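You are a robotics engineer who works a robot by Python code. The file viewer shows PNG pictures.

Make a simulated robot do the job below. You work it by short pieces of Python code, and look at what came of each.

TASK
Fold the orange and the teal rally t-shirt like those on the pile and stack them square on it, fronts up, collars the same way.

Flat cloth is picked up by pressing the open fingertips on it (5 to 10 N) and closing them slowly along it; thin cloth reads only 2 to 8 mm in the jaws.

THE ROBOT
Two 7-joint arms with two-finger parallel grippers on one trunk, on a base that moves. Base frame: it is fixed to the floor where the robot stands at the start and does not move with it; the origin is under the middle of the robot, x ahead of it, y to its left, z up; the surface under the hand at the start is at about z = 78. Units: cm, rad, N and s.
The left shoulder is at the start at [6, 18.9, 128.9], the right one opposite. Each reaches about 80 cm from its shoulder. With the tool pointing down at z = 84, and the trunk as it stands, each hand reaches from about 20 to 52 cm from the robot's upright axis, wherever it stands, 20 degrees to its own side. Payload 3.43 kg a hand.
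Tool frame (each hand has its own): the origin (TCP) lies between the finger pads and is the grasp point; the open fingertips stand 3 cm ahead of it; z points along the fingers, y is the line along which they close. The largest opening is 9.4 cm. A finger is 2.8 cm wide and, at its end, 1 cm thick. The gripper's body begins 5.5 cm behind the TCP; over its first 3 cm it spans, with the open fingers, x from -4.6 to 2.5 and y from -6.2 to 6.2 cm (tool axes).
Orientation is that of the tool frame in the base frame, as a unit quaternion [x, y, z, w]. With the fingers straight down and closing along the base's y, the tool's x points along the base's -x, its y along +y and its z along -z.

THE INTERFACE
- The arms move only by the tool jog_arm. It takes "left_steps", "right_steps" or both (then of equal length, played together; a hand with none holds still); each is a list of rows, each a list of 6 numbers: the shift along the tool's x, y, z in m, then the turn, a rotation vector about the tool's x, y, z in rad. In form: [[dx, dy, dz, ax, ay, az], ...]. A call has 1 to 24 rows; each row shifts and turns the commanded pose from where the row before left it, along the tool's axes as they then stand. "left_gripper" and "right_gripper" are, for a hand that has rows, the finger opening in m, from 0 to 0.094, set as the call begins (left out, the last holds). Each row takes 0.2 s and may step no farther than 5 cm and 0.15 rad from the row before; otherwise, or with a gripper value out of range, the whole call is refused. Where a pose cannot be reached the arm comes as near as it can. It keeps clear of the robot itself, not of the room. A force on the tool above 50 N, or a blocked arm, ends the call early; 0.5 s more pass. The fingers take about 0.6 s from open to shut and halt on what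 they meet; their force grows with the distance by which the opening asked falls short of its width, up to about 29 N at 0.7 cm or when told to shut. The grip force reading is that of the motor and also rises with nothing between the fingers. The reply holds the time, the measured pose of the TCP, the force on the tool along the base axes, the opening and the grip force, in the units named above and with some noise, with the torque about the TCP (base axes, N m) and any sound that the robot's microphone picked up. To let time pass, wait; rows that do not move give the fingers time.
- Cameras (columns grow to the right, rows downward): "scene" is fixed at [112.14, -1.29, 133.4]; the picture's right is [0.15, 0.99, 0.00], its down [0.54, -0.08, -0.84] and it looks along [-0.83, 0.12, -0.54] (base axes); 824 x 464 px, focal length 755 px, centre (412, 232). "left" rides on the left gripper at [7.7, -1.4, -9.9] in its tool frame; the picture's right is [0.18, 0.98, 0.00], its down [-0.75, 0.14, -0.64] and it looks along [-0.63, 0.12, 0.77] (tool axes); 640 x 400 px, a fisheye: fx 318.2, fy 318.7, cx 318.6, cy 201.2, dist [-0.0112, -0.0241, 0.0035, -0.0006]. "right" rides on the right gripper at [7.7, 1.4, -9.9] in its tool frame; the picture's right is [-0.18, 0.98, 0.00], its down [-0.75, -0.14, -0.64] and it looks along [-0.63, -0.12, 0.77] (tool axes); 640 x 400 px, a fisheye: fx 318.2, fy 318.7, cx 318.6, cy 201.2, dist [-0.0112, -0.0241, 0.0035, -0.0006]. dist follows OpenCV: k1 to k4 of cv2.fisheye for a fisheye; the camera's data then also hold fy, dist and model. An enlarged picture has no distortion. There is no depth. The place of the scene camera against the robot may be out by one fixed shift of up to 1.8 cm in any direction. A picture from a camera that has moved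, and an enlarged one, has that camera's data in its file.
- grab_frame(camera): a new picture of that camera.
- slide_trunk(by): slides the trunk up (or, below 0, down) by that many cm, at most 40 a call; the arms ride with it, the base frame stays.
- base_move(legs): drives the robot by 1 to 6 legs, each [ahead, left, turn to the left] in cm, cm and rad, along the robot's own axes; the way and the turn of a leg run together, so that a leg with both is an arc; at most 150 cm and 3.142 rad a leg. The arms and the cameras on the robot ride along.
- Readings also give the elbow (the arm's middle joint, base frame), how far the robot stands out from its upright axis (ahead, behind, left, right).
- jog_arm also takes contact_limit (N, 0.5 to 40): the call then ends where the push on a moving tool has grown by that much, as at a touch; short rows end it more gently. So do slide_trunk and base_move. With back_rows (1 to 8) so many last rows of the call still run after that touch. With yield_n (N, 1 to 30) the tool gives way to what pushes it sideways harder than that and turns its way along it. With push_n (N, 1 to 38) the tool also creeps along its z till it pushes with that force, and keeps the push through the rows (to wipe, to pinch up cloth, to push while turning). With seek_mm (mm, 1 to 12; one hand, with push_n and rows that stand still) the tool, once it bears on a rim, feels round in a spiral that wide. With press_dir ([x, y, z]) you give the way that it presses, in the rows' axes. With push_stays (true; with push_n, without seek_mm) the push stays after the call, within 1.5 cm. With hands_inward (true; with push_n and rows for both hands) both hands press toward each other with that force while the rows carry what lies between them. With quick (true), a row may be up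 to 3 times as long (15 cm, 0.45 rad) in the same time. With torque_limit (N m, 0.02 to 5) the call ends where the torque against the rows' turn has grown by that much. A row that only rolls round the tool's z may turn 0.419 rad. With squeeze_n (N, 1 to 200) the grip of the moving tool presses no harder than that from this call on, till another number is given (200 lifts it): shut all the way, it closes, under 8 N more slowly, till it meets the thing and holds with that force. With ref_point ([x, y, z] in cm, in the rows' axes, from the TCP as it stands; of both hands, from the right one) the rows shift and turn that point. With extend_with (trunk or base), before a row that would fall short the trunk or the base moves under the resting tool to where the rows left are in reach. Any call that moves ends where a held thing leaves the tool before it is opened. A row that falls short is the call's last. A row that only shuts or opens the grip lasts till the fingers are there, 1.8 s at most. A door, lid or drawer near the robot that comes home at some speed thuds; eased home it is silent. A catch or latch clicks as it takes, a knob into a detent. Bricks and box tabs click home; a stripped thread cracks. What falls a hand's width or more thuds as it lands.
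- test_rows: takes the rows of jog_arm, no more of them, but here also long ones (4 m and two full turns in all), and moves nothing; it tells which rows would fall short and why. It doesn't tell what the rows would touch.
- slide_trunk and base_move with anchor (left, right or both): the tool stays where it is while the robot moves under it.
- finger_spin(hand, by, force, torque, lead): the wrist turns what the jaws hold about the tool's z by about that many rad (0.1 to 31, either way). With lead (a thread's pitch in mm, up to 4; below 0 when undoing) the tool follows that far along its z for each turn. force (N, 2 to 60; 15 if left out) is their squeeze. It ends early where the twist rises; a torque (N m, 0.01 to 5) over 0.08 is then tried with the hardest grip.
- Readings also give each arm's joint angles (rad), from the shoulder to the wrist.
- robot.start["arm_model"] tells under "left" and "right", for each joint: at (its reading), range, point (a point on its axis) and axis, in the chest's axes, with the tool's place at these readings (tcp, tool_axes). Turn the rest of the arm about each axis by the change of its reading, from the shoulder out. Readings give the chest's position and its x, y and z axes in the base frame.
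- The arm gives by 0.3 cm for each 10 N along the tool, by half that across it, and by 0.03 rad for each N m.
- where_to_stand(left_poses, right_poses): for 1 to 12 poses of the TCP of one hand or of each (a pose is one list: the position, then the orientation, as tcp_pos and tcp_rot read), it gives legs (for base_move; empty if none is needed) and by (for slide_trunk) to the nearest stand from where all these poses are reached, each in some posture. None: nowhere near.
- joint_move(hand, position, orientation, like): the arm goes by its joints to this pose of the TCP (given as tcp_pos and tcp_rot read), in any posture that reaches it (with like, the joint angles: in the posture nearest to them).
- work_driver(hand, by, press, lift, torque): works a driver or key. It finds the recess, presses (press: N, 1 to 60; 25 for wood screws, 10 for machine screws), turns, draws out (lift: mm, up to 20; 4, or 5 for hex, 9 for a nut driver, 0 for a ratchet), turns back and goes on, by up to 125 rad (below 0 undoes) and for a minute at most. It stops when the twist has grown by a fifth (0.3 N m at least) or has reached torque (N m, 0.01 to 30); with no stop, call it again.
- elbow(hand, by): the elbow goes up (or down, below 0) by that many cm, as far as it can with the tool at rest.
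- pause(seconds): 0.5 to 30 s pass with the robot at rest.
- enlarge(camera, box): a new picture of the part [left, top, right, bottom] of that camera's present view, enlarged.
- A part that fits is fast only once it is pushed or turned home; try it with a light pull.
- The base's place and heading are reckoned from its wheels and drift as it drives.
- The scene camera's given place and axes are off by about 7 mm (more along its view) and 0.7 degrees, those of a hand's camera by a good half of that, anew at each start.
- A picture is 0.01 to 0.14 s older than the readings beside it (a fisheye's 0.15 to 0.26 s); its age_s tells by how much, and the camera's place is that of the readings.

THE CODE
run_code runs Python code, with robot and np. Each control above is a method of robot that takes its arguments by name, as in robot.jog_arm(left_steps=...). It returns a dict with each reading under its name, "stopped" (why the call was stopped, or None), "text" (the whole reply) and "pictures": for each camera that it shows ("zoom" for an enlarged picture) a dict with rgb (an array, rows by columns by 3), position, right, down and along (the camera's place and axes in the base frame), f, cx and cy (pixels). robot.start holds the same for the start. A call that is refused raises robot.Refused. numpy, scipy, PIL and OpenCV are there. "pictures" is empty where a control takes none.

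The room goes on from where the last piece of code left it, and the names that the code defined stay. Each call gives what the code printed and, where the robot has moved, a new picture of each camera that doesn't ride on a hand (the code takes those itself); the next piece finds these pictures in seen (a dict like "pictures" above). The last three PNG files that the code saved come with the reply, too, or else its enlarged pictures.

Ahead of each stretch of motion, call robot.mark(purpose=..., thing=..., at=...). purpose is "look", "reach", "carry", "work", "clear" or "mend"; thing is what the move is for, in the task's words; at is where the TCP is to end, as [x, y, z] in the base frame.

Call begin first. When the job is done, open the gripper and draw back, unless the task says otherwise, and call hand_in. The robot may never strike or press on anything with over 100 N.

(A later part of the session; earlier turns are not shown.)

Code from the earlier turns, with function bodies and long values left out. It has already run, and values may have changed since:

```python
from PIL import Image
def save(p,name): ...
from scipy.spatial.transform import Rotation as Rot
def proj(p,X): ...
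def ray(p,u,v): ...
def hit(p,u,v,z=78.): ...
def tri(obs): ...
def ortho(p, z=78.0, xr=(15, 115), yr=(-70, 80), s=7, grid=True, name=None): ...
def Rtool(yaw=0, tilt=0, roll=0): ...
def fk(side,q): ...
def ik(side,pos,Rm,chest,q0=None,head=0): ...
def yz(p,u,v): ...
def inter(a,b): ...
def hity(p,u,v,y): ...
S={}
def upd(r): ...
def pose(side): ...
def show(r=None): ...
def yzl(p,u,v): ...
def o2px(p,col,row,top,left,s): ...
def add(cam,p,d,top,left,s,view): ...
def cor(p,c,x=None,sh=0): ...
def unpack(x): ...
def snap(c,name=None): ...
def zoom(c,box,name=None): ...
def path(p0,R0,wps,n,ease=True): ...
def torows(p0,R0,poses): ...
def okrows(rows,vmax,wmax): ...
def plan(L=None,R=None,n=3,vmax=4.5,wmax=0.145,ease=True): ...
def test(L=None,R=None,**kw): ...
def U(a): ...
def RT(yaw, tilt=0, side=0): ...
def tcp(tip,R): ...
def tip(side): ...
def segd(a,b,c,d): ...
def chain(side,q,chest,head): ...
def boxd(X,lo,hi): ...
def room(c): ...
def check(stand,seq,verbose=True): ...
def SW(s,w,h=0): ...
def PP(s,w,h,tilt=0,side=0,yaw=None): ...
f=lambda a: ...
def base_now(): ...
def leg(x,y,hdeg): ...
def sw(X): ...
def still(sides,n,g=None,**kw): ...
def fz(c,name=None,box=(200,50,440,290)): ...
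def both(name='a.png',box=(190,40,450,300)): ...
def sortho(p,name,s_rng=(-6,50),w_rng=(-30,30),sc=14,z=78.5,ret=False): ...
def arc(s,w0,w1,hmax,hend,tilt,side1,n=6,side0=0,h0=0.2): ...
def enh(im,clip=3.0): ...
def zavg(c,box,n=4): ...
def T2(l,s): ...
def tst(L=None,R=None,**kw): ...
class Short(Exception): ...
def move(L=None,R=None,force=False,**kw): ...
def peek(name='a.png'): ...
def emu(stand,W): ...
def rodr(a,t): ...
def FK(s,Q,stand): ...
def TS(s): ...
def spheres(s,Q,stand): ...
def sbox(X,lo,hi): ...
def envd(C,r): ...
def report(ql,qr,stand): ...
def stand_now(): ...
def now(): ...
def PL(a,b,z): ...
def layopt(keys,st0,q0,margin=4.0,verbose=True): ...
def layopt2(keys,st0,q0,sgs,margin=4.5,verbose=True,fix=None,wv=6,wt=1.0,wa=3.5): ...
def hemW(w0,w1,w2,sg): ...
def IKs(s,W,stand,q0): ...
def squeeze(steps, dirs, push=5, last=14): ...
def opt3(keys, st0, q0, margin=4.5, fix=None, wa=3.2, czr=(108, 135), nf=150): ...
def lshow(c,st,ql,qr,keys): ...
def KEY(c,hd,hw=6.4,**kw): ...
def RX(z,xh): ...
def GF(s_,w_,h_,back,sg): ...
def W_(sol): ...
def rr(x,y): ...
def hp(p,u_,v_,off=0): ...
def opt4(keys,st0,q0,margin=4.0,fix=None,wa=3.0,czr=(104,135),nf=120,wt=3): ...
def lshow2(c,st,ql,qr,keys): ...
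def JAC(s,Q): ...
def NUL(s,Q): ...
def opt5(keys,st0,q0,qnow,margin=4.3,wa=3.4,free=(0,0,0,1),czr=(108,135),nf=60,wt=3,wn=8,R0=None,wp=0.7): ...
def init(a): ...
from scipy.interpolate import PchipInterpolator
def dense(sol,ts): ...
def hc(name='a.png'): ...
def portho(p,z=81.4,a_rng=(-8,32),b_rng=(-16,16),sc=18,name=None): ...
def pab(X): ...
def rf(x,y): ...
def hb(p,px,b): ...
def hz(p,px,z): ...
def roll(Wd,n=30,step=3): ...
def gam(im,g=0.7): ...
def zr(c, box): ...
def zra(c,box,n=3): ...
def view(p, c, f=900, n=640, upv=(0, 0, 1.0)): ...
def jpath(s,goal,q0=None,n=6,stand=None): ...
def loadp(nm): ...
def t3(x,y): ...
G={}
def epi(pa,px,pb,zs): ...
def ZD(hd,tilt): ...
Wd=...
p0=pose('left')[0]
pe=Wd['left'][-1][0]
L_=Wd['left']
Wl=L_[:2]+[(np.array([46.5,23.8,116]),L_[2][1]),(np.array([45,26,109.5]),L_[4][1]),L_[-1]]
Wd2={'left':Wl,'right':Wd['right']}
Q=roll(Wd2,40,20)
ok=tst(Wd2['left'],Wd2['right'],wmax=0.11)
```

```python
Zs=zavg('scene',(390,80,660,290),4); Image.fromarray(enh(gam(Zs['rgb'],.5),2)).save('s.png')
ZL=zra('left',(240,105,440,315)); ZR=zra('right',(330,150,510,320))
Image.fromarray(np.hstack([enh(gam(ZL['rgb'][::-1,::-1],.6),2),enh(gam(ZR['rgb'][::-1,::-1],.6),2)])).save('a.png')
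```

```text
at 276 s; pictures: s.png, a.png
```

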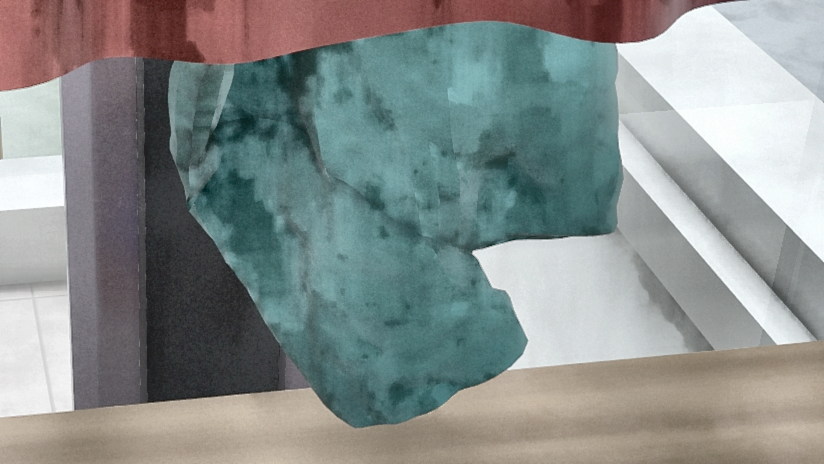

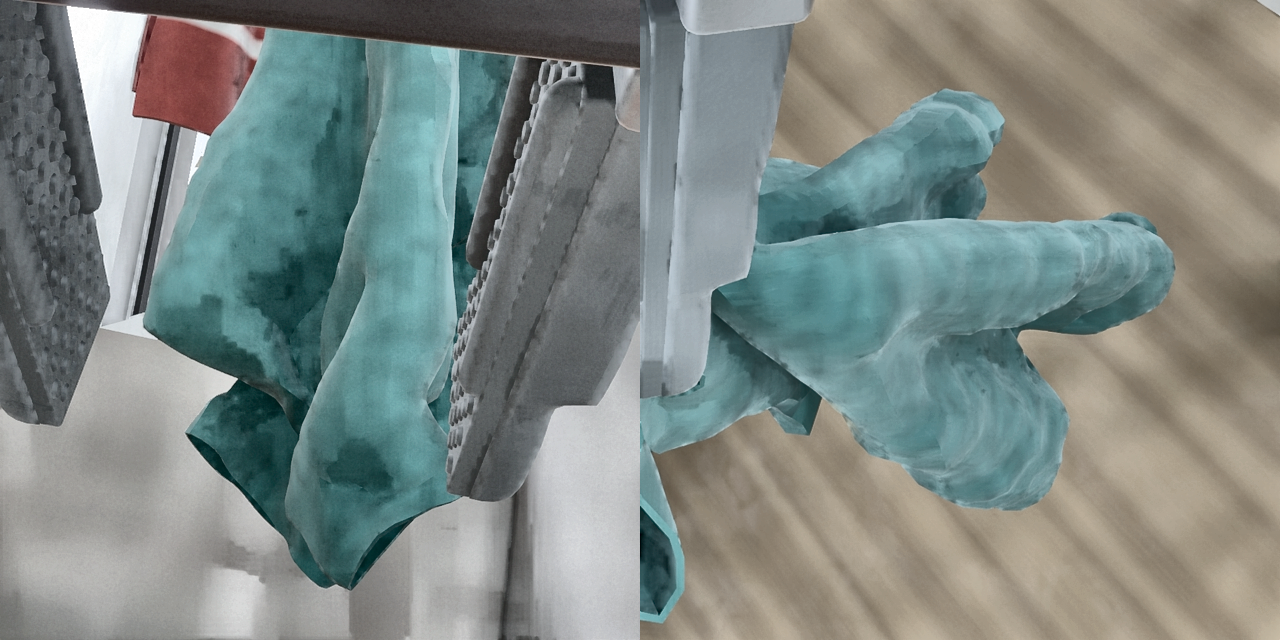

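```python
def epr(pa,px,others,ds):
    d=ray(pa,*px); o=np.array(pa['position'])
    for t in ds:
        X=o+t*d; print('  ',t,X.round(1),[((np.array([639,639])-proj(pb,X[None])[0]) if rot else proj(pb,X[None])[0]).round() for pb,rot in others])
for nm,px in dict(corner=(350,590),hem=(410,520),hem2=(460,498),leftsil=(287,505),slvlow=(187,433),slvtip=(325,587)).items():
    print(nm); epr(ZL,rr(*px),[(ZR,1),(Zs,0)],range(24,42,3))
```

```text
corner
   24 [50.1 19.7 97.5] [array([586., 249.]), array([413., 226.])]
   27 [52.7 18.2 97.1] [array([520., 262.]), array([394., 264.])]
   30 [55.2 16.6 96.7] [array([458., 274.]), array([374., 306.])]
   33 [57.7 15.1 96.4] [array([401., 285.]), array([352., 349.])]
   36 [60.3 13.5 96. ] [array([347., 295.]), array([330., 396.])]
   39 [62.8 11.9 95.6] [array([296., 305.]), array([305., 446.])]
hem
   24 [49.6 18.5 99.4] [array([577., 220.]), array([387., 183.])]
   27 [52.  16.8 99.3] [array([508., 231.]), array([363., 215.])]
   30 [54.5 15.1 99.2] [array([443., 241.]), array([338., 249.])]
   33 [57.  13.4 99.1] [array([383., 251.]), array([311., 286.])]
   36 [59.4 11.7 98.9] [array([326., 260.]), array([283., 325.])]
   39 [61.9 10.  98.8] [array([272., 268.]), array([252., 367.])]
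hem2
   24 [ 48.9  17.6 100.2] [array([572., 195.]), array([362., 162.])]
   27 [ 51.3  15.8 100.1] [array([502., 203.]), array([334., 191.])]
   30 [ 53.6  13.9 100.1] [array([436., 212.]), array([305., 222.])]
   33 [ 56.   12.1 100.1] [array([374., 219.]), array([274., 255.])]
   36 [ 58.4  10.3 100.1] [array([316., 226.]), array([241., 290.])]
   39 [ 60.8   8.5 100. ] [array([262., 233.]), array([205., 328.])]
leftsil
   24 [51.2 21.3 99.3] [array([598., 284.]), array([459., 197.])]
   27 [53.9 19.9 99.2] [array([530., 301.]), array([447., 232.])]
   30 [56.5 18.6 99. ] [array([466., 317.]), array([434., 270.])]
   33 [59.2 17.2 98.9] [array([405., 331.]), array([420., 310.])]
   36 [61.9 15.9 98.7] [array([349., 345.]), array([405., 353.])]
   39 [64.5 14.5 98.6] [array([295., 358.]), array([389., 400.])]
slvlow
   24 [ 52.4  24.  100.7] [array([629., 343.]), array([531., 174.])]
   27 [ 55.2  22.9 100.8] [array([560., 366.]), array([530., 207.])]
   30 [ 58.   21.9 100.8] [array([495., 387.]), array([530., 241.])]
   33 [ 60.8  20.9 100.9] [array([433., 408.]), array([530., 279.])]
   36 [ 63.6  19.9 100.9] [array([374., 428.]), array([529., 319.])]
   39 [ 66.5  18.8 100.9] [array([318., 446.]), array([528., 363.])]
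slvtip
   24 [50.4 20.3 97.4] [array([590., 261.]), array([427., 229.])]
   27 [53.  18.8 97.1] [array([524., 275.]), array([410., 268.])]
   30 [55.6 17.3 96.7] [array([462., 288.]), array([393., 310.])]
   33 [58.2 15.8 96.3] [array([405., 300.]), array([373., 354.])]
   36 [60.8 14.3 96. ] [array([351., 312.]), array([353., 402.])]
   39 [63.3 12.8 95.6] [array([301., 322.]), array([331., 453.])]
at 276 s; pictures: none, as the robot has not moved
```

```python
C0=np.array([55.2,16.6,96.7]); stn=stand_now()
for hd in (-15,0,15):
    for tl in (80,90,100):
        R=Rtool(hd,tl); z=R.apply([0,0,1.])
        Q,E=IKs('left',[(tcp(C0+[0,0,1.2]-6*z,R),R),(tcp(C0+[0,0,1.2]+1.5*z,R),R)],stn,S['left_joint angles']); print(hd,tl,E,Q.round(2).tolist())
```

```text
-15 80 [np.float64(0.0), np.float64(0.0)] [[-0.67, 1.36, 0.8, 1.24, 0.47, -1.63, 0.12], [-0.56, 1.47, 0.64, 1.07, 0.36, -1.44, 0.02]]
-15 90 [np.float64(0.0), np.float64(0.0)] [[-0.68, 1.59, 0.72, 1.05, 0.5, -1.77, 0.11], [-0.56, 1.65, 0.58, 0.93, 0.37, -1.58, 0.0]]
-15 100 [np.float64(0.0), np.float64(0.0)] [[-0.68, 1.84, 0.57, 0.85, 0.5, -1.86, 0.06], [-0.56, 1.86, 0.45, 0.77, 0.36, -1.69, -0.02]]
0 80 [np.float64(0.0), np.float64(0.0)] [[-0.9, 1.4, 0.69, 1.16, 0.95, -1.46, 0.09], [-0.71, 1.52, 0.56, 1.0, 0.79, -1.36, -0.04]]
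0 90 [np.float64(0.0), np.float64(0.0)] [[-0.91, 1.63, 0.61, 0.97, 0.98, -1.61, 0.06], [-0.72, 1.7, 0.49, 0.86, 0.79, -1.5, -0.07]]
0 100 [np.float64(0.0), np.float64(0.0)] [[-0.9, 1.9, 0.44, 0.76, 0.96, -1.73, -0.02], [-0.71, 1.93, 0.34, 0.69, 0.77, -1.62, -0.12]]
15 80 [np.float64(0.0), np.float64(0.0)] [[-1.0, 1.51, 0.51, 1.02, 1.35, -1.37, -0.11], [-0.8, 1.62, 0.42, 0.89, 1.18, -1.31, -0.2]]
15 90 [np.float64(0.0), np.float64(0.0)] [[-1.01, 1.76, 0.4, 0.82, 1.34, -1.53, -0.17], [-0.81, 1.83, 0.32, 0.73, 1.16, -1.46, -0.25]]
15 100 [np.float64(0.0), np.float64(0.0)] [[-1.0, 2.11, 0.16, 0.56, 1.29, -1.66, -0.3], [-0.8, 2.13, 0.1, 0.52, 1.1, -1.57, -0.36]]
at 276 s; pictures: none, as the robot has not moved
```

```python
ZLa,ZRa,Zsa=ZL,ZR,Zs
Rg=Rtool(-5,92); z=Rg.apply([0,0,1.])
Wd={'left':[(tcp(C0+[0,0,1.2]-7*z,Rg),Rg)]}
Q=roll(Wd,12,6); ok=tst(Wd['left'],None); print(ok)
if ok[0]:
    r=move(Wd['left'],None,gl=5,vmax=3,wmax=0.12)
    P=hc('b.png')
    ZL=zra('left',(230,170,430,390)); ZR=zra('right',(400,150,560,310))
    Image.fromarray(np.hstack([enh(gam(ZL['rgb'][::-1,::-1],.6),2),enh(gam(ZR['rgb'][::-1,::-1],.6),2)])).save('a.png')
```

```text
left ikerr 0.0 [-0.88  1.64  0.69  0.94  0.87 -1.68  0.09]
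right ikerr 0.0 [-0.37  0.07  0.58  1.32 -0.25  0.45  2.43]
L glass 10.1 table 14.1 | R table 17.8 line 18.9 |  arms 18.5
L table 8.1 glass 10.1 | R table 17.8 line 18.9 |  arms 12.1
(True, 'every row is in reach')
left [45.18 17.49 97.6 ] z [ 1.   -0.09  0.04] y [ 0.09  1.   -0.  ] F [-0.7, 1.3, 0.6] gap 5.04 g 0.0 elb [25.09, 18.71, 124.59] q [-0.88  1.64  0.61  1.05  0.87 -1.71  0.13]
right [ 59.    15.57 142.26] z [ 0.66  0.09 -0.74] y [ 0.71 -0.4   0.58] F [0.1, 0.8, -0.7] gap 0.31 g 28.9 elb [20.0, 6.01, 164.92] q [-0.37  0.06  0.57  1.33 -0.24  0.47  2.42]
base [2.9, 21.44, -0.076] chest [2.98, 21.3, 137.86] t 278.8
err {'left': (array([-0.06,  0.02,  0.05]), 0.005)}
at 279 s; pictures: scene, b.png, a.png
```

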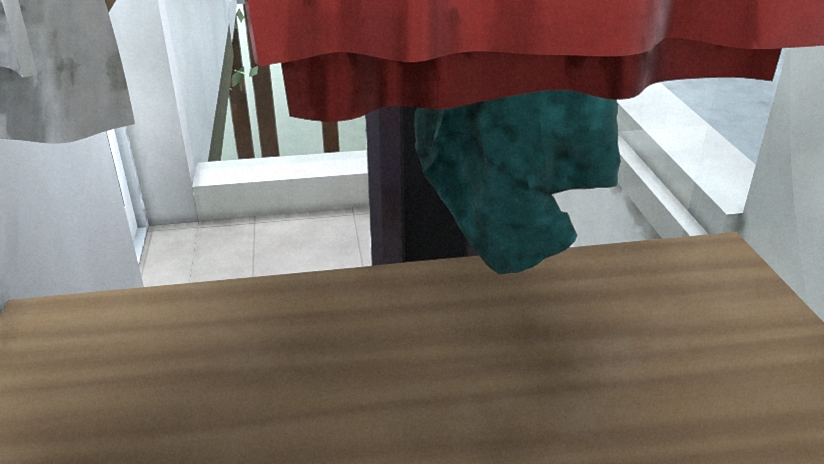

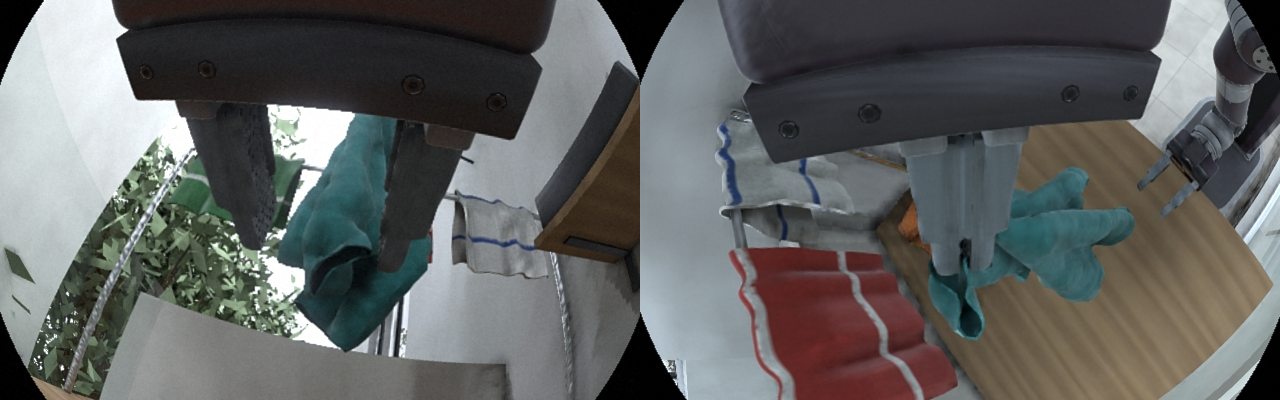

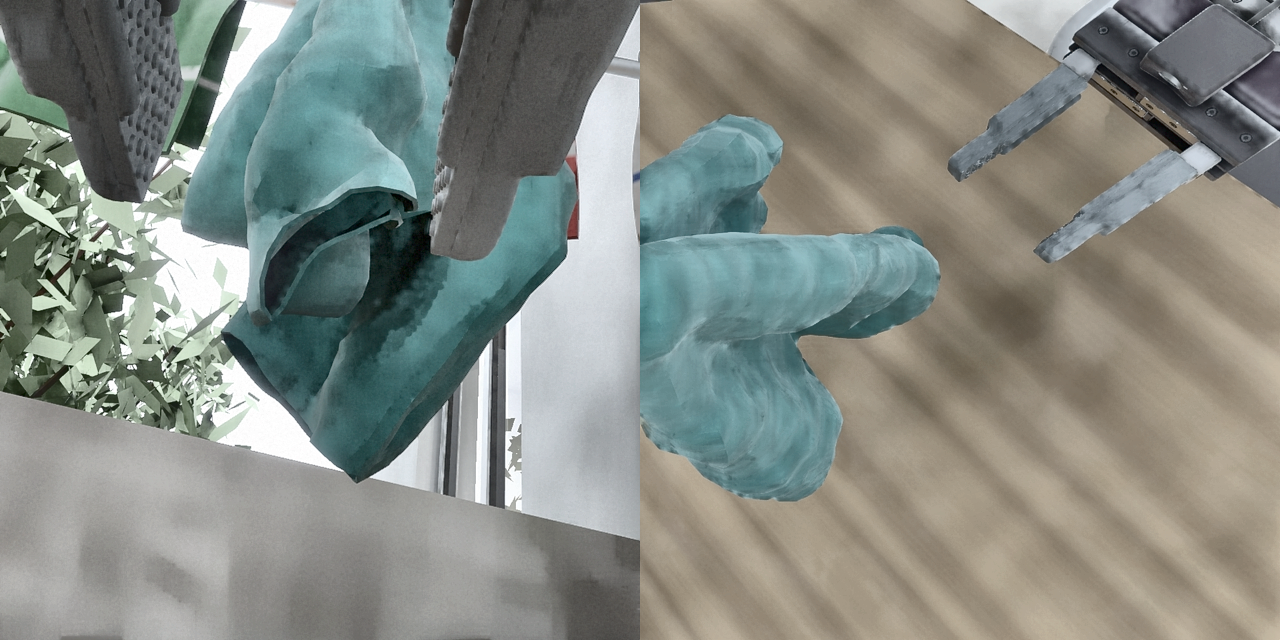

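```python
for nm,o in dict(corner=[(ZL,*rr(262,320)),(ZLa,*rr(350,590))],slvlow=[(ZL,*rr(222,332)),(ZLa,*rr(187,433))],slvtip=[(ZL,*rr(358,482)),(ZLa,*rr(325,587))],
   hem=[(ZL,*rr(300,215)),(ZLa,*rr(410,520))],hemb=[(ZL,*rr(355,189)),(ZLa,*rr(410,520))],hem2=[(ZL,*rr(412,197)),(ZLa,*rr(460,498))],sil=[(ZL,*rr(248,230)),(ZLa,*rr(287,505))]).items():
    X,e=tri(o); G[nm]=X; print(nm,X.round(1),np.round(e,2),(np.array([639,639])-proj(ZR,X[None])[0]).round())
t=tip('left'); print(t,[(np.array([639,639])-proj(ZR,(t+pose('left')[1].apply([0,s_*3,0]))[None])[0]).round() for s_ in(1,-1)])
```

```text
corner [53.9 17.4 97. ] [0.03 0.03] [259. 278.]
slvlow [ 65.4  19.2 101. ] [0.09 0.09] [121. 434.]
slvtip [61.7 13.7 95.9] [0.09 0.09] [115. 321.]
hem [52.2 16.9 99.2] [0.17 0.17] [274. 247.]
hemb [52.2 16.2 99.6] [0.55 0.55] [263. 238.]
hem2 [ 52.6  14.4 100.3] [0.24 0.24] [231. 220.]
sil [55.2 18.7 99.5] [0.61 0.61] [258. 309.]
[48.16642833 17.22745421 97.71097544] [array([382., 245.]), array([297., 165.])]
at 279 s; pictures: none, as the robot has not moved
```

```python
Rg=Rtool(4,94); g0=np.array([55.2,17.5,98.3])
Wd={'left':[(tcp(g0,Rg),Rg)]}
robot.mark(purpose='reach',thing='hem corner of the teal t-shirt',at=[float(a) for a in Wd['left'][0][0]])
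r=move(Wd['left'],None,vmax=1.6,wmax=0.08)
P=hc('b.png')
r=still(['left'],5,g=0,squeeze_n=22); show(r)
P=hc('a.png')
```

```text
left [52.26 17.29 98.11] z [1.   0.07 0.07] y [-0.07  1.    0.  ] F [-0.8, 1.1, 0.6] gap 5.04 g 0.2 elb [27.99, 20.0, 124.01] q [-0.77  1.72  0.46  0.88  0.9  -1.59 -0.06]
right [ 59.    15.57 142.26] z [ 0.66  0.09 -0.74] y [ 0.71 -0.4   0.58] F [-0.1, 0.7, -0.6] gap 0.31 g 29.1 elb [19.9, 5.99, 164.89] q [-0.37  0.06  0.57  1.33 -0.24  0.47  2.42]
base [2.91, 21.44, -0.076] chest [3.02, 21.3, 137.86] t 280.4
err {'left': (array([ 0.05, -0.  ,  0.02]), 0.006)}
left [52.22 17.31 98.13] z [1.   0.07 0.07] y [-0.07  1.    0.  ] F [-0.8, 1.1, 0.7] gap 0.26 g 21.9 elb [27.99, 20.0, 124.01] q [-0.77  1.72  0.46  0.89  0.9  -1.59 -0.06]
right [ 59.    15.57 142.26] z [ 0.66  0.09 -0.74] y [ 0.71 -0.4   0.58] F [0.0, 0.6, -0.5] gap 0.31 g 29.2 elb [19.99, 6.03, 164.92] q [-0.37  0.06  0.57  1.33 -0.24  0.47  2.42]
base [2.91, 21.44, -0.076] chest [3.01, 21.3, 137.86] t 283.2
at 283 s; pictures: scene, b.png, a.png
```

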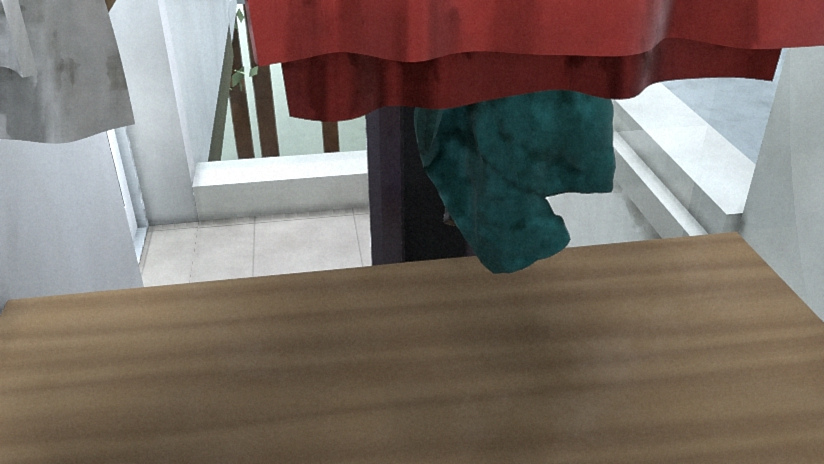

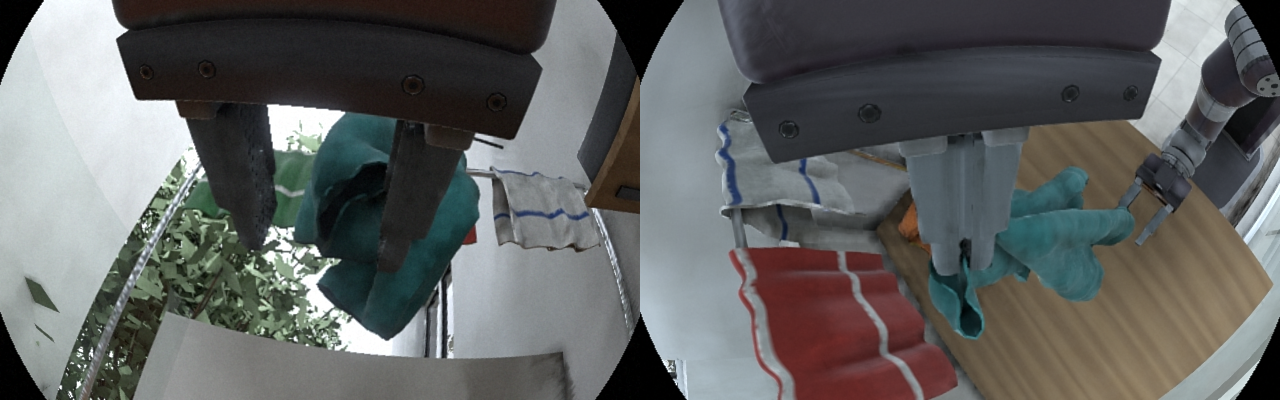

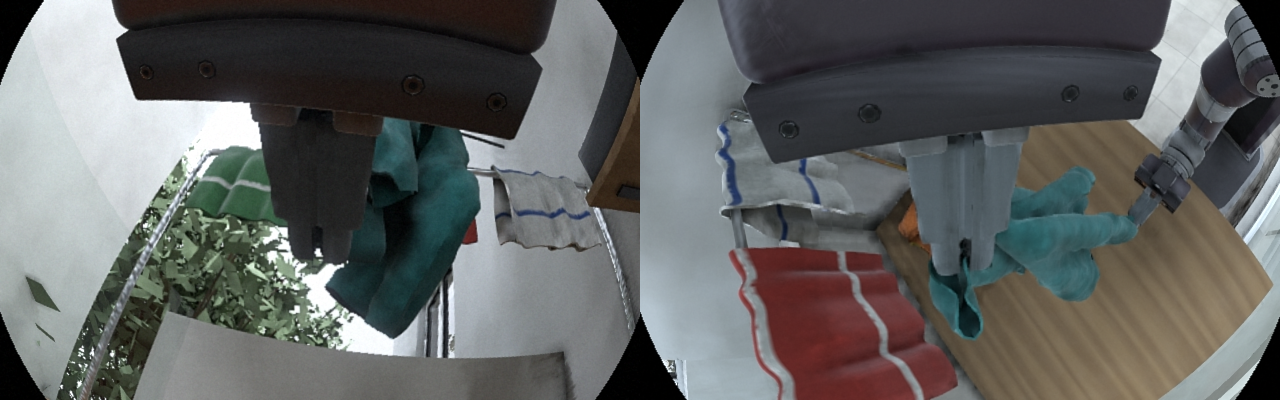

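```python
def TP(t,R): return (tcp(t,R),R)
RLf=RX(ZD(5,32),U(90))
Wd={'left':[TP([54,26,103],Rtool(-15,76)),TP([54,32,116],RX(ZD(-15,50),U(125)+[0,0,-.5])),TP([55,32,132],RLf)],
    'right':[TP([61,9,134],RX(ZD(4,40),U(90))),TP([60,3.5,119],RX(ZD(0,32),U(135))),TP([57,12,100],Rtool(10,35))]}
Q=roll(Wd,40,5); print(Q['left'][::4].round(2)); print(Q['right'][::4].round(2)); ok=tst(Wd['left'],Wd['right'],wmax=0.12); print(ok)
PL_=path(*pose('left'),Wd['left'],20); PR_=path(*pose('right'),Wd['right'],20)
print([round(float(np.linalg.norm(a[0]+a[1].apply([0,0,3])-b[0]-b[1].apply([0,0,3]))),1) for a,b in zip(PL_,PR_)])
```

```text
left ikerr 3.8 [-0.2   0.37 -0.21  2.32  1.63 -0.2  -2.98]
right ikerr 0.0 [-0.28  0.55  1.63  0.38 -2.56  0.04  2.58]
L glass 10.2 table 13.2 | R table 17.8 shelf 18.6 |  arms 17.1
L glass 10.2 table 17.8 | R shelf 16.8 table 17.8 |  arms 14.7
L glass 10.2 table 17.8 | R shelf 15.0 table 17.8 |  arms 19.1
L glass 10.2 table 17.8 | R shelf 13.7 table 17.8 |  arms 18.8
L glass 10.2 table 17.8 | R shelf 13.2 table 17.8 |  arms 16.7
L glass 10.2 table 17.8 | R shelf 13.9 table 17.8 |  arms 19.6
L glass 10.2 table 17.8 | R shelf 16.1 table 17.8 |  arms 20.1
L glass 10.2 table 17.8 | R table 17.8 shelf 18.1 |  arms 20.1
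[[-0.72  1.66  0.51  0.97  0.82 -1.6  -0.01]
 [-0.51  1.39  0.69  1.29  0.46 -1.66  0.09]
 [-0.27  1.17  0.75  1.53  0.07 -1.63  0.01]
 [-0.15  0.97  0.75  1.73 -0.08 -1.51 -0.19]
 [-0.06  0.77  0.7   1.91 -0.16 -1.31 -0.37]
 [-0.03  0.59  0.6   2.05 -0.18 -1.05 -0.52]
 [-0.05  0.44  0.5   2.13 -0.15 -0.76 -0.67]
 [-0.07  0.32  0.39  2.15 -0.11 -0.48 -0.85]
 [-0.11  0.25  0.27  2.14  0.11 -0.19 -1.22]
 [-0.16  0.42 -0.21  2.31  1.73 -0.12 -2.98]]
[[-0.34  0.07  0.58  1.34 -0.23  0.44  2.35]
 [-0.26  0.07  0.61  1.4  -0.18  0.36  2.03]
 [-0.2   0.1   0.63  1.44 -0.15  0.28  1.75]
 [-0.15  0.17  0.65  1.46 -0.04  0.22  1.4 ]
 [-0.11  0.24  0.69  1.45 -0.01  0.16  1.13]
 [-0.11  0.32  0.76  1.4  -0.18  0.12  1.08]
 [-0.11  0.34  0.91  1.3  -0.32  0.02  1.01]
 [-0.12  0.31  1.2   1.06 -0.41 -0.01  0.9 ]
 [-0.16  0.33  1.45  0.77 -0.49 -0.01  0.79]
 [-0.22  0.42  1.64  0.47 -0.74  0.01  0.88]]
(False, "left hand would fall short: row 21, 22, 23, 24 (row 21: the arm can't take that pose from this posture; short by 1.2 cm and 0.052 rad; another posture of the arm reaches the last pose; with extend_with the robot looks for a place from which the rows are in reach)")
[41.2, 40.1, 39.0, 37.7, 36.3, 34.5, 32.7, 31.2, 30.1, 29.5, 29.0, 28.8, 29.1, 29.8, 31.0, 32.4, 33.8, 35.3, 36.6, 37.8]
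at 283 s; pictures: scene
```

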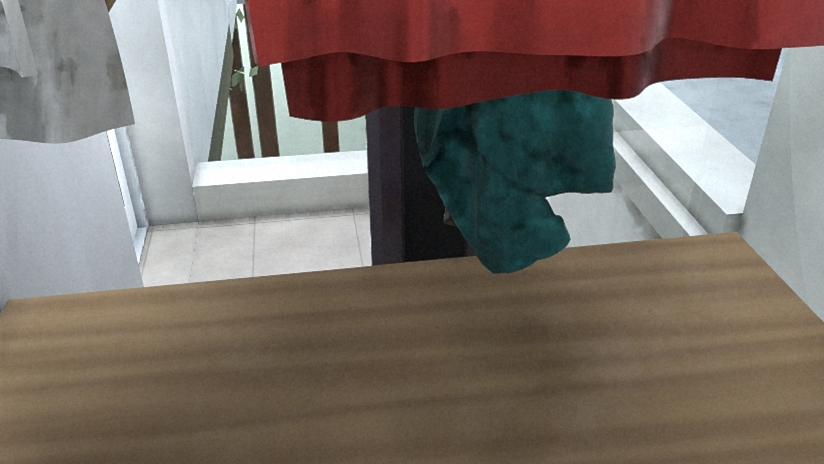

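```python
def jvia(s,goals,qs,n=5):
    stand=stand_now(); Qk=[np.array(S[s+'_joint angles'])]
    for g,q0 in zip(goals,qs):
        q,e,er=ik(s,g[0],g[1].as_matrix(),np.array([stand[0],stand[1],stand[3]]),Qk[-1] if q0 is None else q0,np.radians(stand[2])); Qk.append(q); print(s,q.round(2),round(e,2),round(er,2))
    Qd=PchipInterpolator(np.arange(len(Qk)),np.array(Qk))(np.arange(1,n*len(goals)+1)/n) if len(goals)>1 else Qk[0]+(Qk[1]-Qk[0])*(np.arange(1,n+1)/n)[:,None]
    p,R,_=FK(s,Qd,stand); return [(p[i],Rot.from_matrix(R[i])) for i in range(len(Qd)-1)]+[goals[-1]]
RLf=RX(ZD(5,14),U(90))
Wl=jvia('left',[TP([55,31,113],RX(ZD(-15,52),U(130)+[0,0,-.5])),TP([55,32,132],RLf)],[[-0.1,0.7,0.7,1.9,-0.1,-1.1,-0.4],[-0.1,0.2,0.3,2,0,0.3,-1.5]])
Wr=jvia('right',[TP([60,4,122],RX(ZD(5,40),U(130))),TP([52,9,104],Rtool(45,62))],[[-0.1,0.2,0.7,1.5,0,0,1.2],[-0.1,0.8,0.9,1.3,-0.8,-1,0.3]])
Wd={'left':Wl,'right':Wr}
Q=roll(Wd,40,10); print(Q['left'][::4].round(2)); print(Q['right'][::4].round(2)); ok=tst(Wd['left'],Wd['right'],wmax=0.12); print(ok)
def tips(P_): return np.array([a[0]+a[1].apply([0,0,3]) for a in P_])
A_,B_=tips(path(*pose('left'),Wl,12)),tips(path(*pose('right'),Wr,12)); print(np.c_[A_,B_,np.linalg.norm(A_-B_,axis=1)].round(0))
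```

```text
left [-0.07  0.56  0.62  1.98 -0.12 -0.93 -0.57] 0.0 0.0
left [-0.14  0.33  0.12  1.67 -0.1   0.79 -1.3 ] 0.0 0.0
right [-0.09  0.33  0.56  1.67 -0.36 -0.12  1.39] 0.0 0.0
right [ 0.18  0.83  0.97  1.3  -1.05 -1.06  0.03] 0.0 0.0
left ikerr 0.0 [-0.14  0.38  0.03  1.73 -0.1   0.78 -1.3 ]
right ikerr 0.0 [ 0.18  0.8   1.04  1.25 -1.06 -1.05  0.05]
L glass 10.2 table 17.8 | R shelf 16.6 table 17.8 |  arms 11.0
L glass 10.2 table 17.8 | R shelf 11.3 table 17.8 |  arms 18.8
L glass 10.2 table 17.8 | R shelf 7.4 table 17.8 |  arms 23.8
L glass 10.2 table 17.8 | R shelf 5.2 table 17.8 |  arms 23.8
[[-0.72  1.67  0.48  0.93  0.84 -1.57 -0.07]
 [-0.56  1.4   0.56  1.2   0.61 -1.53 -0.14]
 [-0.38  1.12  0.62  1.48  0.34 -1.43 -0.23]
 [-0.21  0.85  0.63  1.76  0.09 -1.28 -0.34]
 [-0.1   0.66  0.6   1.96 -0.08 -1.08 -0.48]
 [-0.07  0.57  0.53  2.03 -0.12 -0.84 -0.63]
 [-0.07  0.51  0.44  2.04 -0.12 -0.54 -0.79]
 [-0.08  0.46  0.33  2.   -0.12 -0.17 -0.94]
 [-0.1   0.41  0.21  1.92 -0.1   0.23 -1.1 ]
 [-0.12  0.38  0.1   1.82 -0.09  0.55 -1.23]]
[[-0.35  0.06  0.59  1.35 -0.24  0.44  2.36]
 [-0.28  0.07  0.65  1.45 -0.24  0.34  2.11]
 [-0.2   0.13  0.69  1.52 -0.24  0.19  1.8 ]
 [-0.13  0.27  0.57  1.66 -0.27 -0.01  1.51]
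 [-0.07  0.33  0.61  1.63 -0.42 -0.16  1.33]
 [-0.01  0.38  0.7   1.57 -0.5  -0.31  1.1 ]
 [ 0.03  0.46  0.77  1.51 -0.6  -0.46  0.88]
 [ 0.07  0.54  0.85  1.45 -0.71 -0.61  0.66]
 [ 0.12  0.63  0.92  1.38 -0.83 -0.77  0.45]
 [ 0.16  0.73  0.99  1.31 -0.96 -0.94  0.22]]
(True, 'every row is in reach')
[[ 57.  18. 100.  60.  14. 137.  38.]
 [ 59.  20. 103.  59.  12. 133.  32.]
 [ 60.  23. 106.  59.   9. 129.  27.]
 [ 60.  26. 109.  59.   6. 125.  25.]
 [ 57.  30. 112.  60.   4. 122.  28.]
 [ 55.  31. 113.  61.   3. 119.  30.]
 [ 54.  32. 114.  61.   2. 116.  30.]
 [ 54.  32. 116.  60.   3. 112.  30.]
 [ 55.  33. 121.  58.   5. 109.  31.]
 [ 55.  33. 126.  56.   6. 106.  33.]
 [ 55.  32. 129.  54.   8. 105.  35.]
 [ 55.  32. 132.  52.   9. 104.  36.]]
at 283 s; pictures: scene
```

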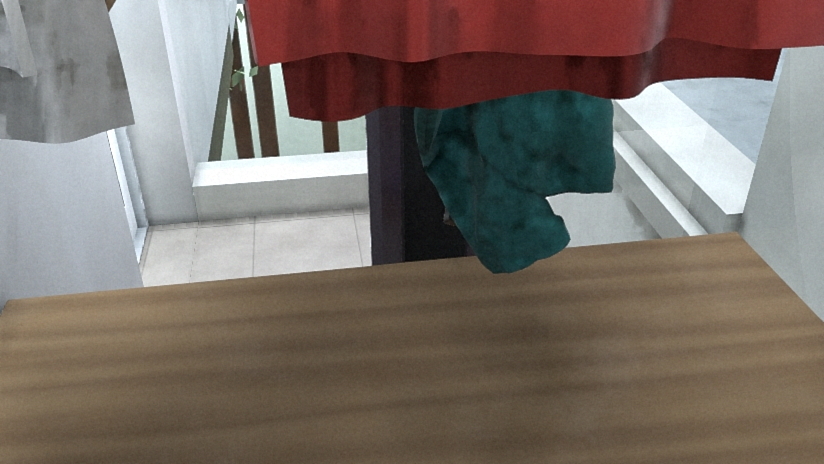

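```python
robot.mark(purpose='work',thing='teal t-shirt: hang it from its hem corner',at=[float(a) for a in Wl[-1][0]])
r=move(Wl,Wr,wmax=0.12,vmax=3.5); now()
P=hc()
```

```text
left [ 54.2   31.93 134.87] z [ 0.24  0.02 -0.97] y [0.97 0.   0.24] F [-0.2, -0.2, -0.3] gap 0.26 g 22.4 elb [24.6, 36.7, 166.42] q [-0.14  0.35  0.06  1.71 -0.1   0.78 -1.29]
right [ 50.1    7.32 105.38] z [ 0.63  0.62 -0.47] y [-0.7   0.71  0.  ] F [0.3, 0.8, -0.2] gap 0.31 g 29.3 elb [32.6, -4.28, 142.41] q [ 0.18  0.79  1.01  1.3  -1.05 -1.07  0.04]
base [2.91, 21.44, -0.076] chest [3.05, 21.33, 137.86] t 291.4
err {'left': (array([-0.08, -0.01, -0.04]), 0.004), 'right': (array([-0.03,  0.19, -0.03]), 0.007)}
L glass 10.1 table 17.8 | R shelf 5.3 table 17.8 |  arms 23.8
at 292 s; pictures: scene, a.png
```

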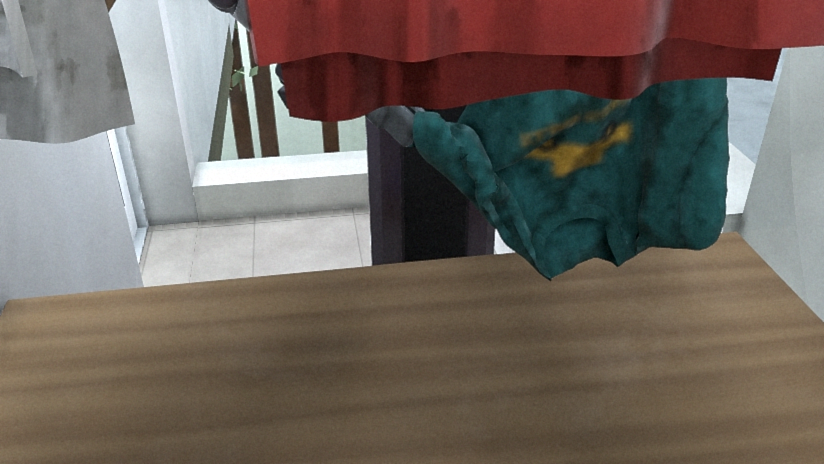

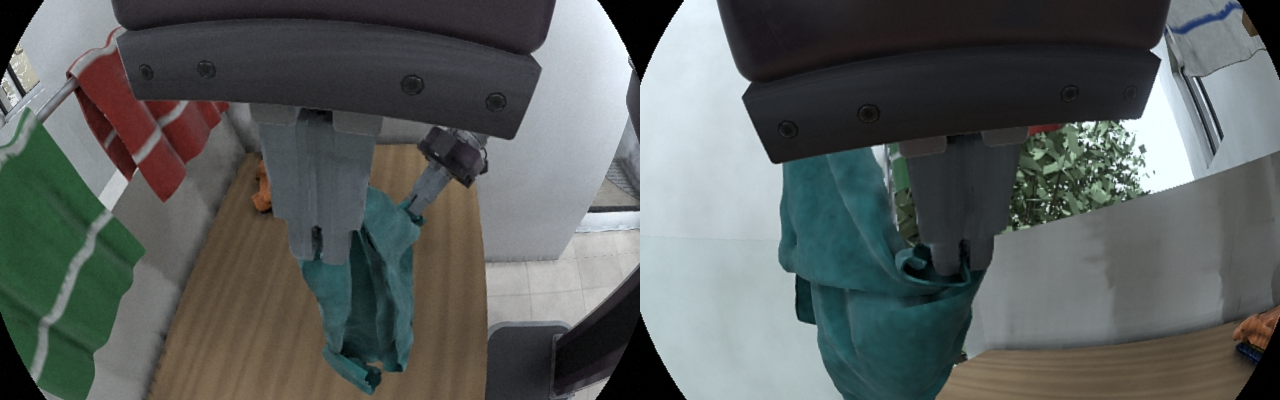

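```python
robot.mark(purpose='clear',thing='sleeve of the teal t-shirt',at=[50,7,105])
r=still(['right'],6,g=6); upd(robot.pause(seconds=1.0)); show(r)
P=hc()
```

```text
left [ 54.19  31.94 134.87] z [ 0.24  0.02 -0.97] y [0.97 0.   0.24] F [-0.1, -0.1, -0.2] gap 0.26 g 22.3 elb [24.6, 36.7, 166.42] q [-0.14  0.35  0.06  1.71 -0.1   0.78 -1.29]
right [ 50.05   7.25 105.45] z [ 0.63  0.62 -0.47] y [-0.7   0.71  0.01] F [0.3, 0.6, -0.2] gap 5.95 g 0.0 elb [32.6, -4.4, 142.51] q [ 0.18  0.79  1.01  1.3  -1.05 -1.06  0.04]
base [2.91, 21.44, -0.076] chest [3.04, 21.33, 137.86] t 295.4
at 296 s; pictures: scene, a.png
```

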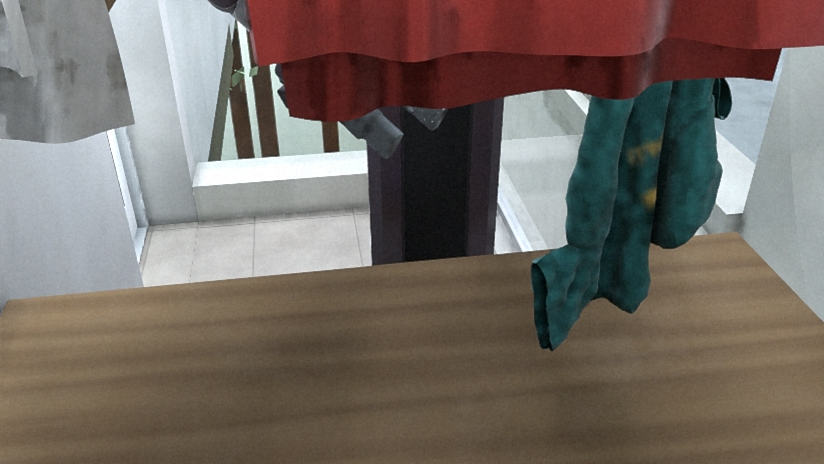

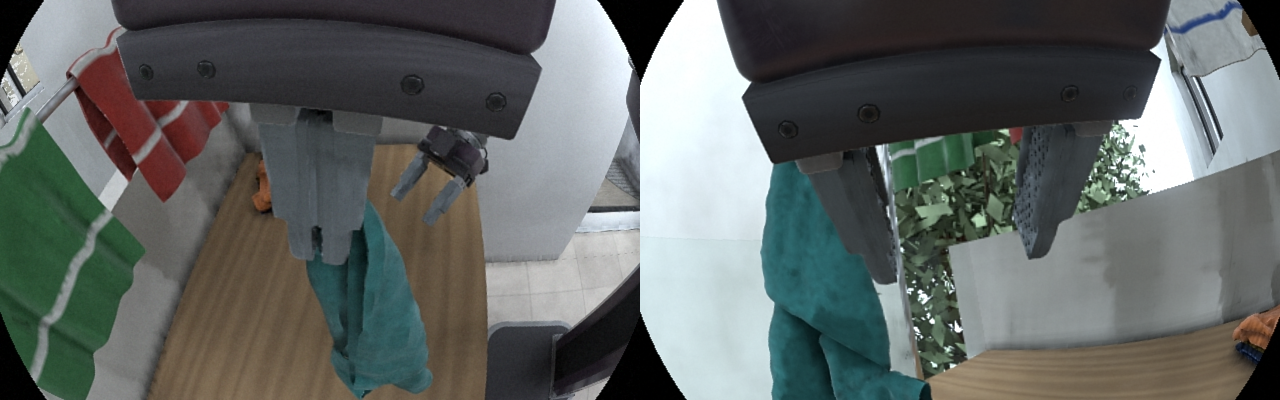

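```python
Zs=zavg('scene',(520,60,780,360),4); Image.fromarray(enh(gam(Zs['rgb'],.5),2)).save('s.png')
ZL=zra('left',(290,240,470,400)); ZR=zra('right',(90,160,290,400))
Image.fromarray(np.hstack([enh(gam(ZL['rgb'][::-1,::-1],.6),2),enh(gam(ZR['rgb'][::-1,::-1],.6),2)])).save('a.png')
Zs2=zavg('scene',(670,60,770,150),4); Image.fromarray(enh(gam(Zs2['rgb'],.5),2)).save('b.png')
```

```text
at 301 s; pictures: s.png, a.png, b.png
```

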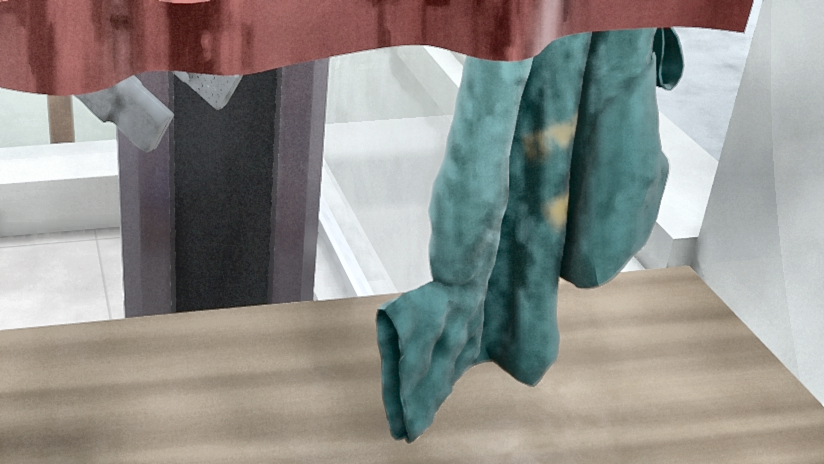

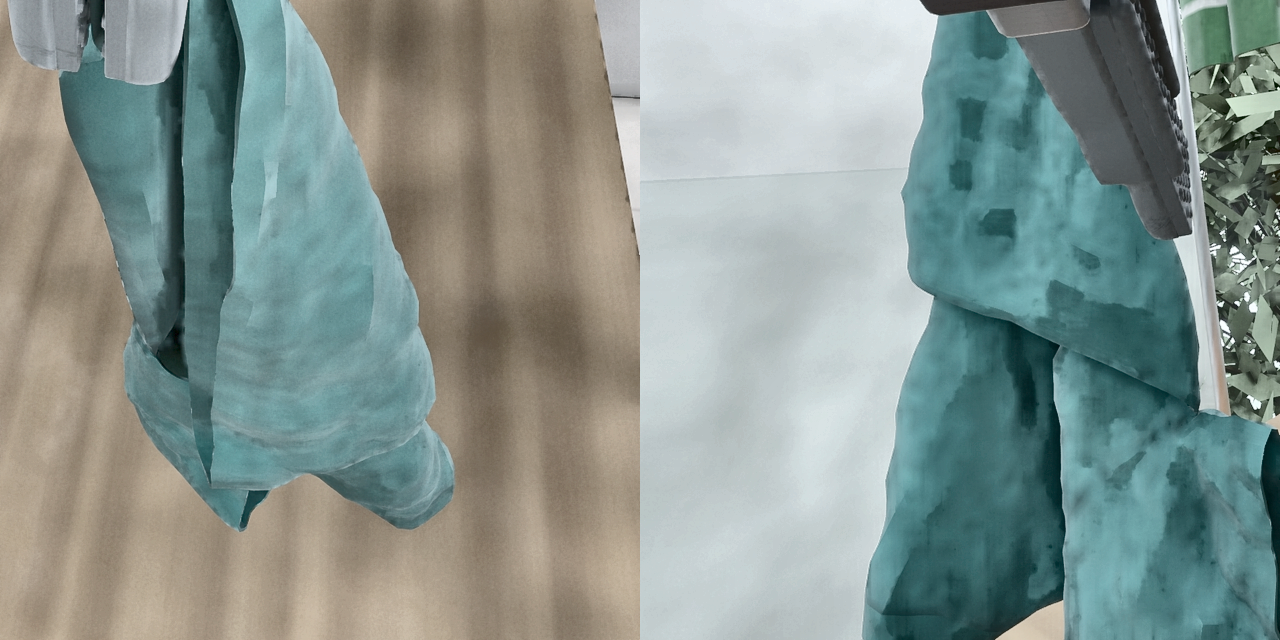

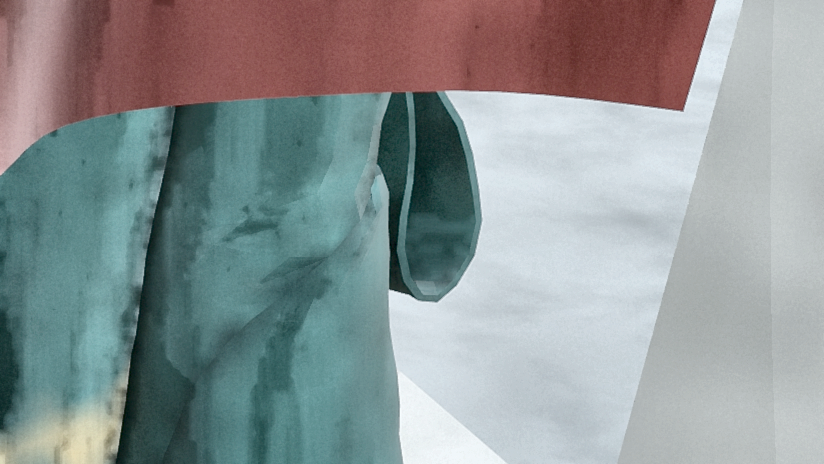

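```python
for nm,o in dict(corner=[(ZL,*rr(208,482)),(Zs2,433,299)],hemo=[(ZL,*rr(212,488)),(Zs2,480,220)],seam=[(ZL,*rr(320,472)),(ZR,*rr(272,270))],seam2=[(ZL,*rr(425,425)),(ZR,*rr(283,288))],arm=[(ZR,*rr(558,410)),(Zs,435,283)],slv=[(ZR,*rr(634,430)),(Zs,378,310)]).items():
    X,e=tri(o); G[nm]=X; print(nm,X.round(1),np.round(e,2),(np.array([639,639])-proj(ZR,X[None])[0]).round())
print(tip('left'))
```

```text
corner [ 56.7  35.5 105.8] [0.48 0.48] [393. 205.]
hemo [ 56.4  36.  107.1] [0.27 0.27] [384. 186.]
seam [ 51.7  35.1 103.3] [1.57 1.57] [307. 261.]
seam2 [ 49.5  32.3 102.2] [0.19 0.19] [278. 289.]
arm [57.4 22.2 94.7] [0.06 0.06] [557. 409.]
slv [58.3 18.5 93.9] [0.06 0.06] [633. 429.]
[ 54.9179915   32.00521081 131.96039935]
at 301 s; pictures: none, as the robot has not moved
```

```python
t0_=tip('left'); Wl=[TP(t0_+np.array([1,-4,0])*f,RX(ZD(5,14),U(90+165*f))) for f in(.25,.5,.75,1)]
Rg=Rtool(30,78); Wr=[TP([45,19.5,108.5],Rg)]
Wd={'left':Wl,'right':Wr}
Q=roll(Wd,24,6); ok=tst(Wl,Wr,wmax=0.13); print(ok)
if ok[0]:
    robot.mark(purpose='reach',thing='second hem corner of the teal t-shirt',at=[51,23,107])
    r=move(Wl,Wr,wmax=0.13,gr=4.5); now(); upd(robot.pause(seconds=1.0))
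    P=hc()
```

```text
left ikerr 0.0 [-0.23  0.41  0.07  1.61 -0.12  0.82  1.68]
right ikerr 0.0 [-0.4   0.71  1.32  1.41 -0.19 -1.65 -0.06]
L glass 10.1 table 17.8 | R shelf 8.4 table 17.8 |  arms 23.8
L glass 10.1 table 17.8 | R shelf 11.4 table 17.8 |  arms 23.0
L glass 10.1 table 17.8 | R shelf 15.3 table 17.8 |  arms 16.0
L glass 10.1 table 17.8 | R table 17.8 shelf 20.3 |  arms 17.1
(True, 'every row is in reach')
left [ 55.22  27.98 134.87] z [ 0.24  0.02 -0.97] y [-0.94  0.26 -0.23] F [-0.3, -0.2, -0.2] gap 0.26 g 22.2 elb [25.81, 35.0, 165.4] q [-0.23  0.38  0.1   1.59 -0.13  0.83  1.68]
right [ 42.4   18.15 108.98] z [ 0.85  0.49 -0.21] y [-0.51  0.86 -0.01] F [0.2, 1.1, -0.3] gap 4.47 g 0.1 elb [29.3, 9.5, 140.49] q [-0.39  0.69  1.32  1.42 -0.2  -1.66 -0.06]
base [2.91, 21.44, -0.076] chest [3.01, 21.41, 137.86] t 307.5
err {'left': (array([ 0.03,  0.04, -0.  ]), 0.009), 'right': (array([-0.06,  0.12, -0.14]), 0.009)}
L glass 10.0 table 17.8 | R table 17.8 shelf 20.2 |  arms 16.9
at 309 s; pictures: scene, a.png
```

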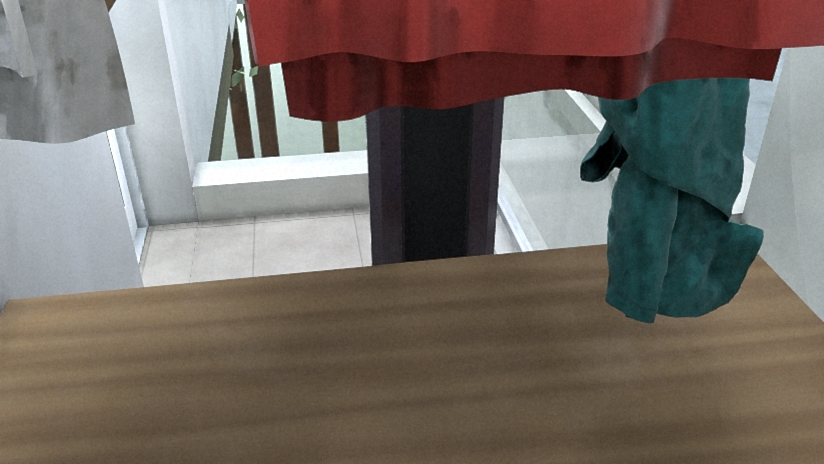

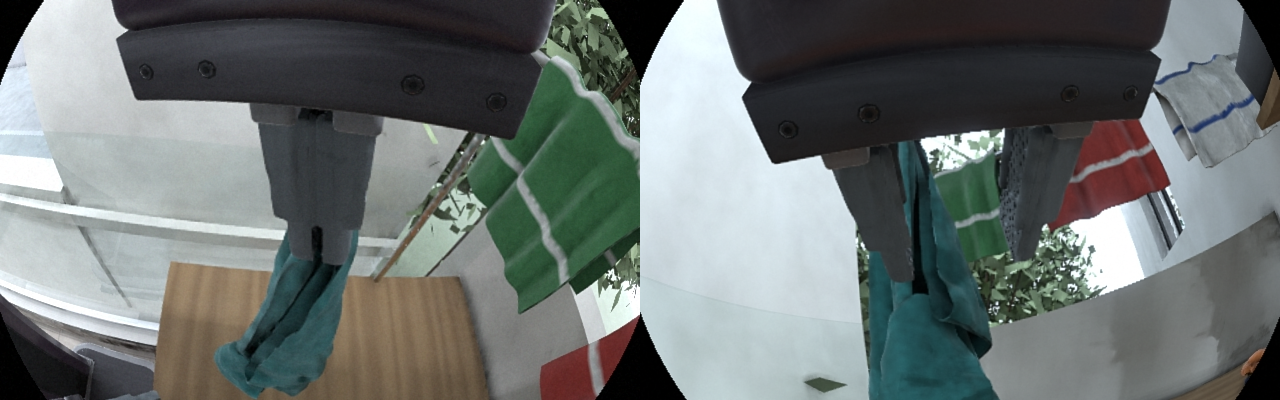

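```python
ZL=zra('left',(200,260,350,400)); ZR=zra('right',(210,210,390,400))
Image.fromarray(np.hstack([enh(gam(ZL['rgb'][::-1,::-1],.6),2),enh(gam(ZR['rgb'][::-1,::-1],.5),2)])).save('a.png')
Zs=zavg('scene',(560,70,780,230),4); Image.fromarray(enh(gam(Zs['rgb'],.5),2)).save('s.png')
```

```text
at 309 s; pictures: a.png, s.png
```

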